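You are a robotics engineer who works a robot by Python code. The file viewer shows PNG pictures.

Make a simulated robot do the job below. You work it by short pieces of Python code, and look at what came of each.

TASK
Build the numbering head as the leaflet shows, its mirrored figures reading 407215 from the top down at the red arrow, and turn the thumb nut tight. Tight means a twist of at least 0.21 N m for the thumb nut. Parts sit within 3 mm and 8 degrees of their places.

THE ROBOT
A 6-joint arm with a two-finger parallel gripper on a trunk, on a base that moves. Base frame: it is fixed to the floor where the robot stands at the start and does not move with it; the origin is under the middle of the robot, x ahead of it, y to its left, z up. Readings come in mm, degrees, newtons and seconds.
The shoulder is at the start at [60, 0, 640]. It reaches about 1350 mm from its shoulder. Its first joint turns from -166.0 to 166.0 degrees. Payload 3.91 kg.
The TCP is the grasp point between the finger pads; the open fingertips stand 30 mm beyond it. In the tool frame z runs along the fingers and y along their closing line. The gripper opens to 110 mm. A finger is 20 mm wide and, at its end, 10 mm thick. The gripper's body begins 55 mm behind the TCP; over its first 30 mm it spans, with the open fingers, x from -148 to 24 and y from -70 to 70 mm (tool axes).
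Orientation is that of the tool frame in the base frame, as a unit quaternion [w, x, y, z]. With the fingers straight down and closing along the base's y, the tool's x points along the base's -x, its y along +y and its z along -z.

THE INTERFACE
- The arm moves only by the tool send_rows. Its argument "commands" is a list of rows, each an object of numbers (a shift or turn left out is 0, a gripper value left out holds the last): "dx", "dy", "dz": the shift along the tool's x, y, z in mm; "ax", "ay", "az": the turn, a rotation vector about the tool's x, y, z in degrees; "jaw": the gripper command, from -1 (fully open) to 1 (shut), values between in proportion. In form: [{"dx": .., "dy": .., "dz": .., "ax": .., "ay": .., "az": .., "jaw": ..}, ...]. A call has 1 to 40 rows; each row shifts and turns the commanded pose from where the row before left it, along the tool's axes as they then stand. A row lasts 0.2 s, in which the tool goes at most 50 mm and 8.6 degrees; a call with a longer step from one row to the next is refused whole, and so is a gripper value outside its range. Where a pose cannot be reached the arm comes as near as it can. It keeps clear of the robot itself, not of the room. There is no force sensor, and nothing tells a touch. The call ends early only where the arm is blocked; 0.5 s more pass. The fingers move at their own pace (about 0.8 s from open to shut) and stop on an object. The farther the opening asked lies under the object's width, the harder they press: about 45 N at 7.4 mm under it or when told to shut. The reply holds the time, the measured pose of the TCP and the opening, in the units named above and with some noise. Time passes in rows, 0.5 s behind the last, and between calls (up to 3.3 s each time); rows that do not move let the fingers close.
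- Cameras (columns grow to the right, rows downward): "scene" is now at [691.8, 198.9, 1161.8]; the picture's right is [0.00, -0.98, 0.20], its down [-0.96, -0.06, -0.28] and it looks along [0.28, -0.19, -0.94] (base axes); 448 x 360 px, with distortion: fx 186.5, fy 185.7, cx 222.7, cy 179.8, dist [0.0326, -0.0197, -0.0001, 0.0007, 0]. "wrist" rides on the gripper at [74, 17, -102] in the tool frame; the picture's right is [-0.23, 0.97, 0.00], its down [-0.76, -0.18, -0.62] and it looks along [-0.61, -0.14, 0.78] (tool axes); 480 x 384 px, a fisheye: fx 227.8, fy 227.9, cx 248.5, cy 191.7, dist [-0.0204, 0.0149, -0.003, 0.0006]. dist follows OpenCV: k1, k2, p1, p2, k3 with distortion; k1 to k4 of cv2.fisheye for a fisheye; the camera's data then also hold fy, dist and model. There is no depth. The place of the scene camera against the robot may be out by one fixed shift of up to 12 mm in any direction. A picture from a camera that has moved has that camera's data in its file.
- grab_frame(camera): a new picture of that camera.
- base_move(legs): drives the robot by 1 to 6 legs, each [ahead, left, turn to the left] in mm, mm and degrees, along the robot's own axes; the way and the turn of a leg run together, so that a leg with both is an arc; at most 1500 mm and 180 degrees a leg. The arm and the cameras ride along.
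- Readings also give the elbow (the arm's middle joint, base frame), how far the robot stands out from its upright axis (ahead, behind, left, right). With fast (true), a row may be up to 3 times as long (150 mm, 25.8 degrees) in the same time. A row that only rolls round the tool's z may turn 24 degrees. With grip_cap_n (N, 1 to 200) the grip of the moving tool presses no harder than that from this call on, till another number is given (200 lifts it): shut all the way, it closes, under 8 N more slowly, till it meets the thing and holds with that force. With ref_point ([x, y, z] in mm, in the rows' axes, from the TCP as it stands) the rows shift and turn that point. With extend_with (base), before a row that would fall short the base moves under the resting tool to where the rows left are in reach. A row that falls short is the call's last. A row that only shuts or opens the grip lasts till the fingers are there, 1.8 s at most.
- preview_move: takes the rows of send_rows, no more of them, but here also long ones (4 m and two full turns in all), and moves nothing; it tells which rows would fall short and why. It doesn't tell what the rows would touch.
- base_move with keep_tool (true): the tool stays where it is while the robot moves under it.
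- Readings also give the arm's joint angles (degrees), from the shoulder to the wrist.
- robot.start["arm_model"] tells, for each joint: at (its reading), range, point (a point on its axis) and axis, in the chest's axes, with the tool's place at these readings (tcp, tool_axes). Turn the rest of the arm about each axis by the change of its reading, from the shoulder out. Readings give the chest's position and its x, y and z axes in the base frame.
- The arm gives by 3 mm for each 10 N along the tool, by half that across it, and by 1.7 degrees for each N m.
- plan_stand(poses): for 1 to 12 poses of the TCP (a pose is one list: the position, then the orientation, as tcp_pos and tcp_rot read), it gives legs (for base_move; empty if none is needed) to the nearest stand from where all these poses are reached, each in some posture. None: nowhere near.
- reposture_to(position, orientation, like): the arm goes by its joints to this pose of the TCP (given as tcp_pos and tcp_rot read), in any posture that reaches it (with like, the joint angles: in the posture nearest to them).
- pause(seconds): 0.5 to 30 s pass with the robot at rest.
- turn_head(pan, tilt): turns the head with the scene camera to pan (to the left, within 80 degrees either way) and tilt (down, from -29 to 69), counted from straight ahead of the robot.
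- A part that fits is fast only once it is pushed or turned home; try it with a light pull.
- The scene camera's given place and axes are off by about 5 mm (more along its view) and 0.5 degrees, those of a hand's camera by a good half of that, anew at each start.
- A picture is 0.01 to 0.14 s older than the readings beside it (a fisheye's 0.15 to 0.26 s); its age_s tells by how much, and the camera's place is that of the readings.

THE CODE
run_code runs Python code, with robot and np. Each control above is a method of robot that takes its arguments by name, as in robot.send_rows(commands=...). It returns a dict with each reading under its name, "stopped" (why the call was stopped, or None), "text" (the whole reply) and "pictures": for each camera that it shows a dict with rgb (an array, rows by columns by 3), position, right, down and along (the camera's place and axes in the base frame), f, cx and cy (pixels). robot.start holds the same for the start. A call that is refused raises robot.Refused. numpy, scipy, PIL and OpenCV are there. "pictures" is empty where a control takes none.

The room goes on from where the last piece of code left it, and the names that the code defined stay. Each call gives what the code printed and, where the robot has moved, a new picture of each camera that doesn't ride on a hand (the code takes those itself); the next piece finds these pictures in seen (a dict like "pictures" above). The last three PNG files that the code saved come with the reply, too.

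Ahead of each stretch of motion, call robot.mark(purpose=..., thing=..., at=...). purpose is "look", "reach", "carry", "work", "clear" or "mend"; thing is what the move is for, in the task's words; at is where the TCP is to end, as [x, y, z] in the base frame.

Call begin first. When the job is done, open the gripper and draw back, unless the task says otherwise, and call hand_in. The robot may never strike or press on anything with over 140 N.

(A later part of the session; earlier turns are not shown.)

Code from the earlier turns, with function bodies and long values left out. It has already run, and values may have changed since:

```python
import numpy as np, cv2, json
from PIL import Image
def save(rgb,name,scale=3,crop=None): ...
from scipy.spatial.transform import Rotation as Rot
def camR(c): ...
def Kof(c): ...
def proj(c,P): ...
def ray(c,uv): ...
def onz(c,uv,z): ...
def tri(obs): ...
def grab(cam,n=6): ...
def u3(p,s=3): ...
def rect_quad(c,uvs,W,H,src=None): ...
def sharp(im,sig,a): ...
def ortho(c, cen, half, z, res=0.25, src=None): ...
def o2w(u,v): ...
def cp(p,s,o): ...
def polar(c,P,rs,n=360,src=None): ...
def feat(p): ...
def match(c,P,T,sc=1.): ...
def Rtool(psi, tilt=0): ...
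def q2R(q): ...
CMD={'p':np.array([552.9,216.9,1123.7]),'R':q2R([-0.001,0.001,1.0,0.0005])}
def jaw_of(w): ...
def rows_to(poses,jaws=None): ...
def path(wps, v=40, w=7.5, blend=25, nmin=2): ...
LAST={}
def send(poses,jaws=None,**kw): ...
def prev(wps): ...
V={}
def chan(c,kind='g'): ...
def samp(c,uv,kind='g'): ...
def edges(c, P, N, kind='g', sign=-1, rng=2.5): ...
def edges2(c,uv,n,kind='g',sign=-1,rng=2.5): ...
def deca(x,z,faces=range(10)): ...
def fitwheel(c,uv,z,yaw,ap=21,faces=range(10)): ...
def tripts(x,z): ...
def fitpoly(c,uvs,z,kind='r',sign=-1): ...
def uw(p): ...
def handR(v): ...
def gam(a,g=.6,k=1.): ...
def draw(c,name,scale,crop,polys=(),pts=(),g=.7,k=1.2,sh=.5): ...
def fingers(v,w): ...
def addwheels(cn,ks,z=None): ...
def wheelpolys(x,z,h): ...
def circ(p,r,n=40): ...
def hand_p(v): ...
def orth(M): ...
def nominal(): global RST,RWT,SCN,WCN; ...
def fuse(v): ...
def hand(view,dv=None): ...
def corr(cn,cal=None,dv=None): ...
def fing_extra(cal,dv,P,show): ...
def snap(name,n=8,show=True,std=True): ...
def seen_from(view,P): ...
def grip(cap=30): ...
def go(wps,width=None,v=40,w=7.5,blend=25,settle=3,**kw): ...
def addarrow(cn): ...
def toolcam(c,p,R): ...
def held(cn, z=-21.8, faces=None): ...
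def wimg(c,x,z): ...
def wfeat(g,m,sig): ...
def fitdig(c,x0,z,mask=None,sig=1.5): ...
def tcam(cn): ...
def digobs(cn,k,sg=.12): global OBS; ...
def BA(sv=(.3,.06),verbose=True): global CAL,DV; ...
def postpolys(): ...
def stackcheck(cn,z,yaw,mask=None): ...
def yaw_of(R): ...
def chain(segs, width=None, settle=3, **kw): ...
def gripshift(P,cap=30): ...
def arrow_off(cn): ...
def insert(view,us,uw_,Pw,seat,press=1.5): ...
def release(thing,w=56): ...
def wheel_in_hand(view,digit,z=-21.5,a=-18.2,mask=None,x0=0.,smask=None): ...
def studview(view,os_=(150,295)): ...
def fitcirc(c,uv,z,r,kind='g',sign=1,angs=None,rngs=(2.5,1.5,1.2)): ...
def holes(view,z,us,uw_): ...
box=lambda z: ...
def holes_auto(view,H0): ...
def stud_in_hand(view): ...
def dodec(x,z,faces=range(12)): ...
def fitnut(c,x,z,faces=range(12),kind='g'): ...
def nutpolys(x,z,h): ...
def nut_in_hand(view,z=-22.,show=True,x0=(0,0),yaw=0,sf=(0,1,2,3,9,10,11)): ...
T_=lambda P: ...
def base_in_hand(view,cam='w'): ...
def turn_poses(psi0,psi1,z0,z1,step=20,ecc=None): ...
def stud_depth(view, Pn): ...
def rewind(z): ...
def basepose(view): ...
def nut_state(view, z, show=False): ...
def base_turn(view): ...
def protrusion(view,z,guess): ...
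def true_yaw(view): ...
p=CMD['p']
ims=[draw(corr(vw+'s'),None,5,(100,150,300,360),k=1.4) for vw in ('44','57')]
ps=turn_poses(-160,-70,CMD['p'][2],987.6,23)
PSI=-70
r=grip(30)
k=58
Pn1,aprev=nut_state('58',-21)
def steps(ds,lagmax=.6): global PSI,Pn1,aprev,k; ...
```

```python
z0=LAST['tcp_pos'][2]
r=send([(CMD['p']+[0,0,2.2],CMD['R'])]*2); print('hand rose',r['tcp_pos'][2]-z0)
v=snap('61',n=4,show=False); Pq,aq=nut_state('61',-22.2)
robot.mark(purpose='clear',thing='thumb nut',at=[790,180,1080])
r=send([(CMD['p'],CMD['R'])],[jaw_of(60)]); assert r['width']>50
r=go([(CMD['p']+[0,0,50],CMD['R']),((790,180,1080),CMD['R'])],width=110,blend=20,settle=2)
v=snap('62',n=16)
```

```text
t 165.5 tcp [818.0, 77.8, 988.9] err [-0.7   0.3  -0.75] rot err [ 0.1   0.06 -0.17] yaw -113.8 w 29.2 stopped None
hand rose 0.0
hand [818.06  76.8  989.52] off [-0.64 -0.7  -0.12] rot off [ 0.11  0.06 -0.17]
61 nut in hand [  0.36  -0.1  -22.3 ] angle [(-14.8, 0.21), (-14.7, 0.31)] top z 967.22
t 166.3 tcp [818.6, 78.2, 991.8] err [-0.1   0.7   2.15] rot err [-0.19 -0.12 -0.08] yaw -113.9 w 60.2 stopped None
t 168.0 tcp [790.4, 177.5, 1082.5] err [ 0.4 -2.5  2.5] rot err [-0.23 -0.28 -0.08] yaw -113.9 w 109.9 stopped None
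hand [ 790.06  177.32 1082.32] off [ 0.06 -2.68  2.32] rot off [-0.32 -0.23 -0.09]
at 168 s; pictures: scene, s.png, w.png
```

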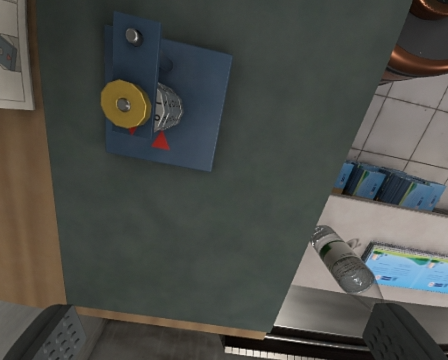

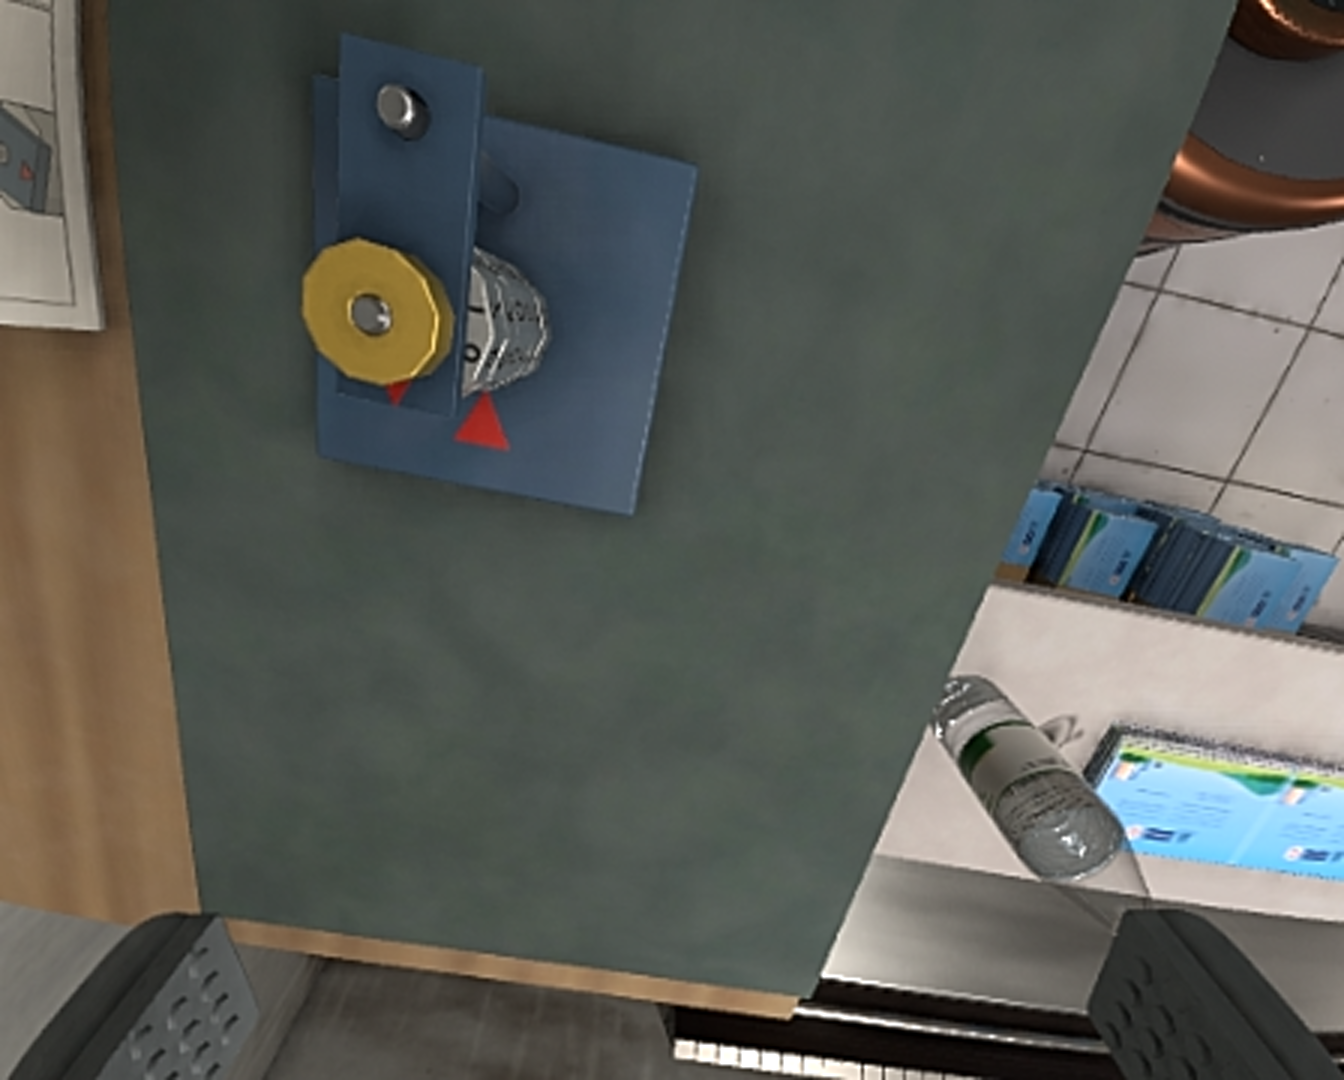

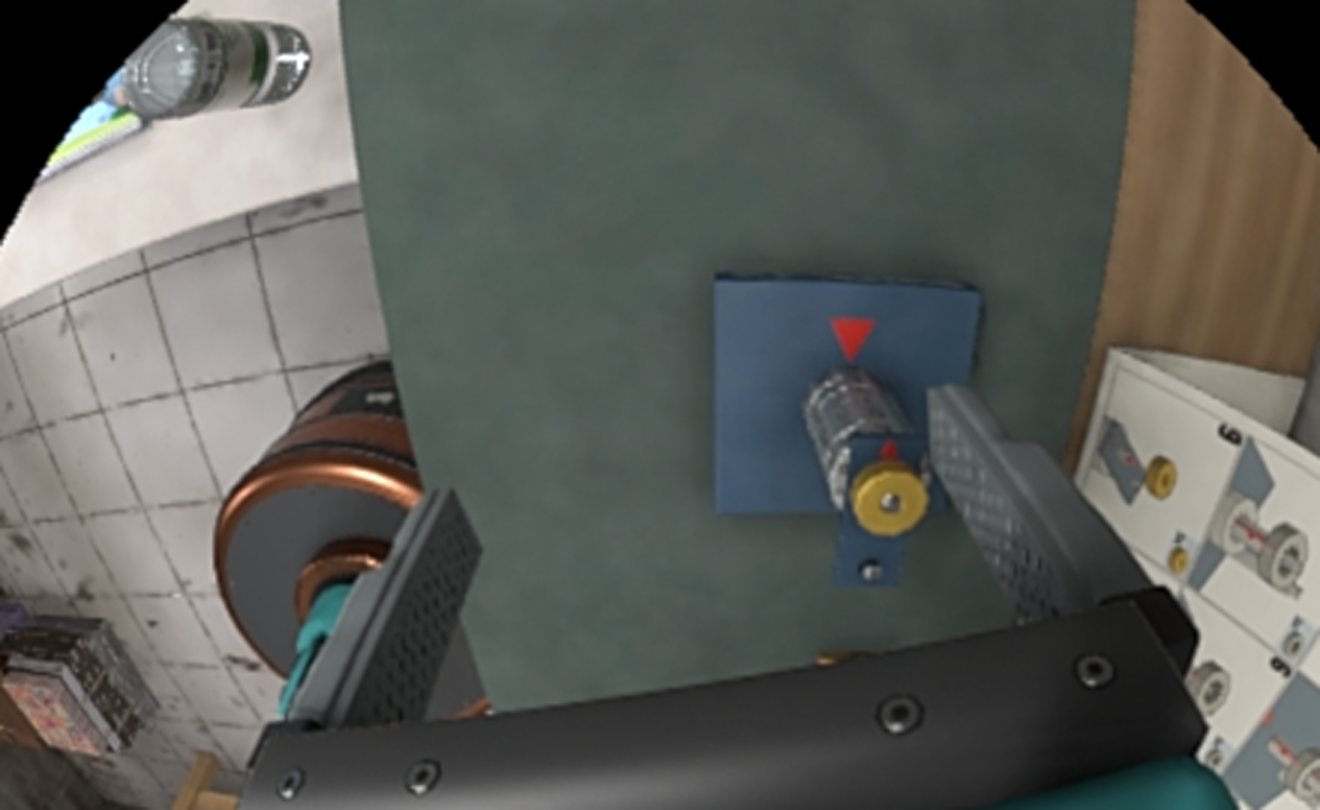

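```python
c=corr('62s'); P=np.array([*onz(c,u3((373,313)),967.8)[0]]); 
for y0 in (11,21,31): print(fitnut(c,[P[0],P[1],14.5,y0],967.8,kind='y')[:2])
print('nut angle while held',(yaw_of(V['61']['hR'])+aq)%30); basepose('62')
def face(cn):
    c=corr(cn); a=np.radians(54.6); n=np.array([np.cos(a),np.sin(a),0]); t=np.array([-n[1],n[0],0])
    s,z=np.meshgrid(np.arange(9,-9,-.1),np.arange(952,876,-.1))
    Pq=np.array([817.75,77.3,0])+21*n+s.reshape(-1,1)*t+z.reshape(-1,1)*[0,0,1]
    uv=proj(c,Pq).reshape(*s.shape,2).astype(np.float32); return gam(cv2.remap(sharp(c['avg'],1,.7),uv[...,0],uv[...,1],cv2.INTER_CUBIC),.8,1.6)
Image.fromarray(np.hstack([face(cn) for cn in ('24s','30s','47s','46s')])).save('a.png')
```

```text
(array([818.15,  76.11,  14.61,  20.42]), 0.15)
(array([818.15,  76.12,  14.61,  20.53]), 0.14)
(array([818.16,  76.12,  14.61,  20.74]), 0.15)
nut angle while held 21.382506394807905
62 s shift, turn [-0.1  -1.62  0.  ] 28
62 w shift, turn [-2.82  2.61 -0.37] 28
at 168 s; pictures: a.png
```

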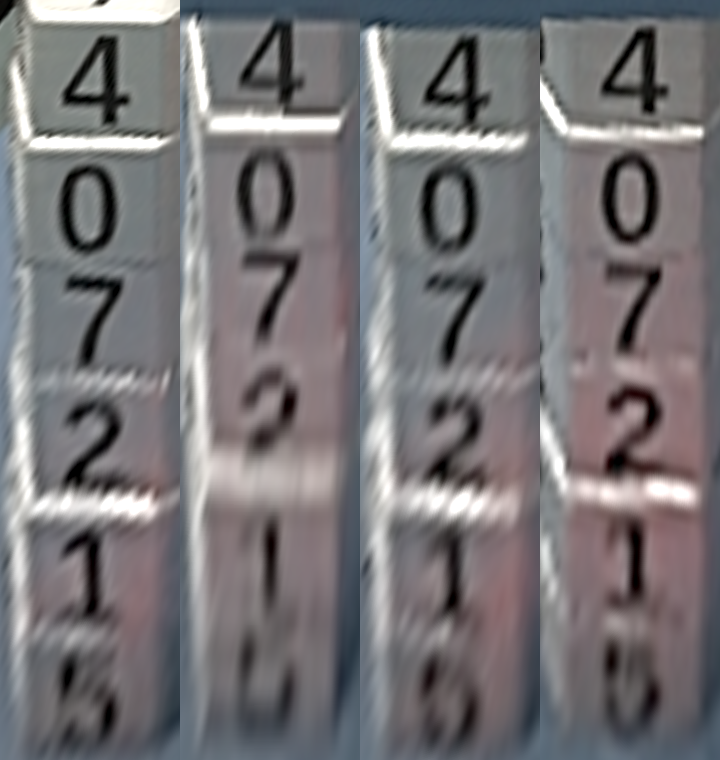

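Request:
hand_in()

```text
Handed in.
```

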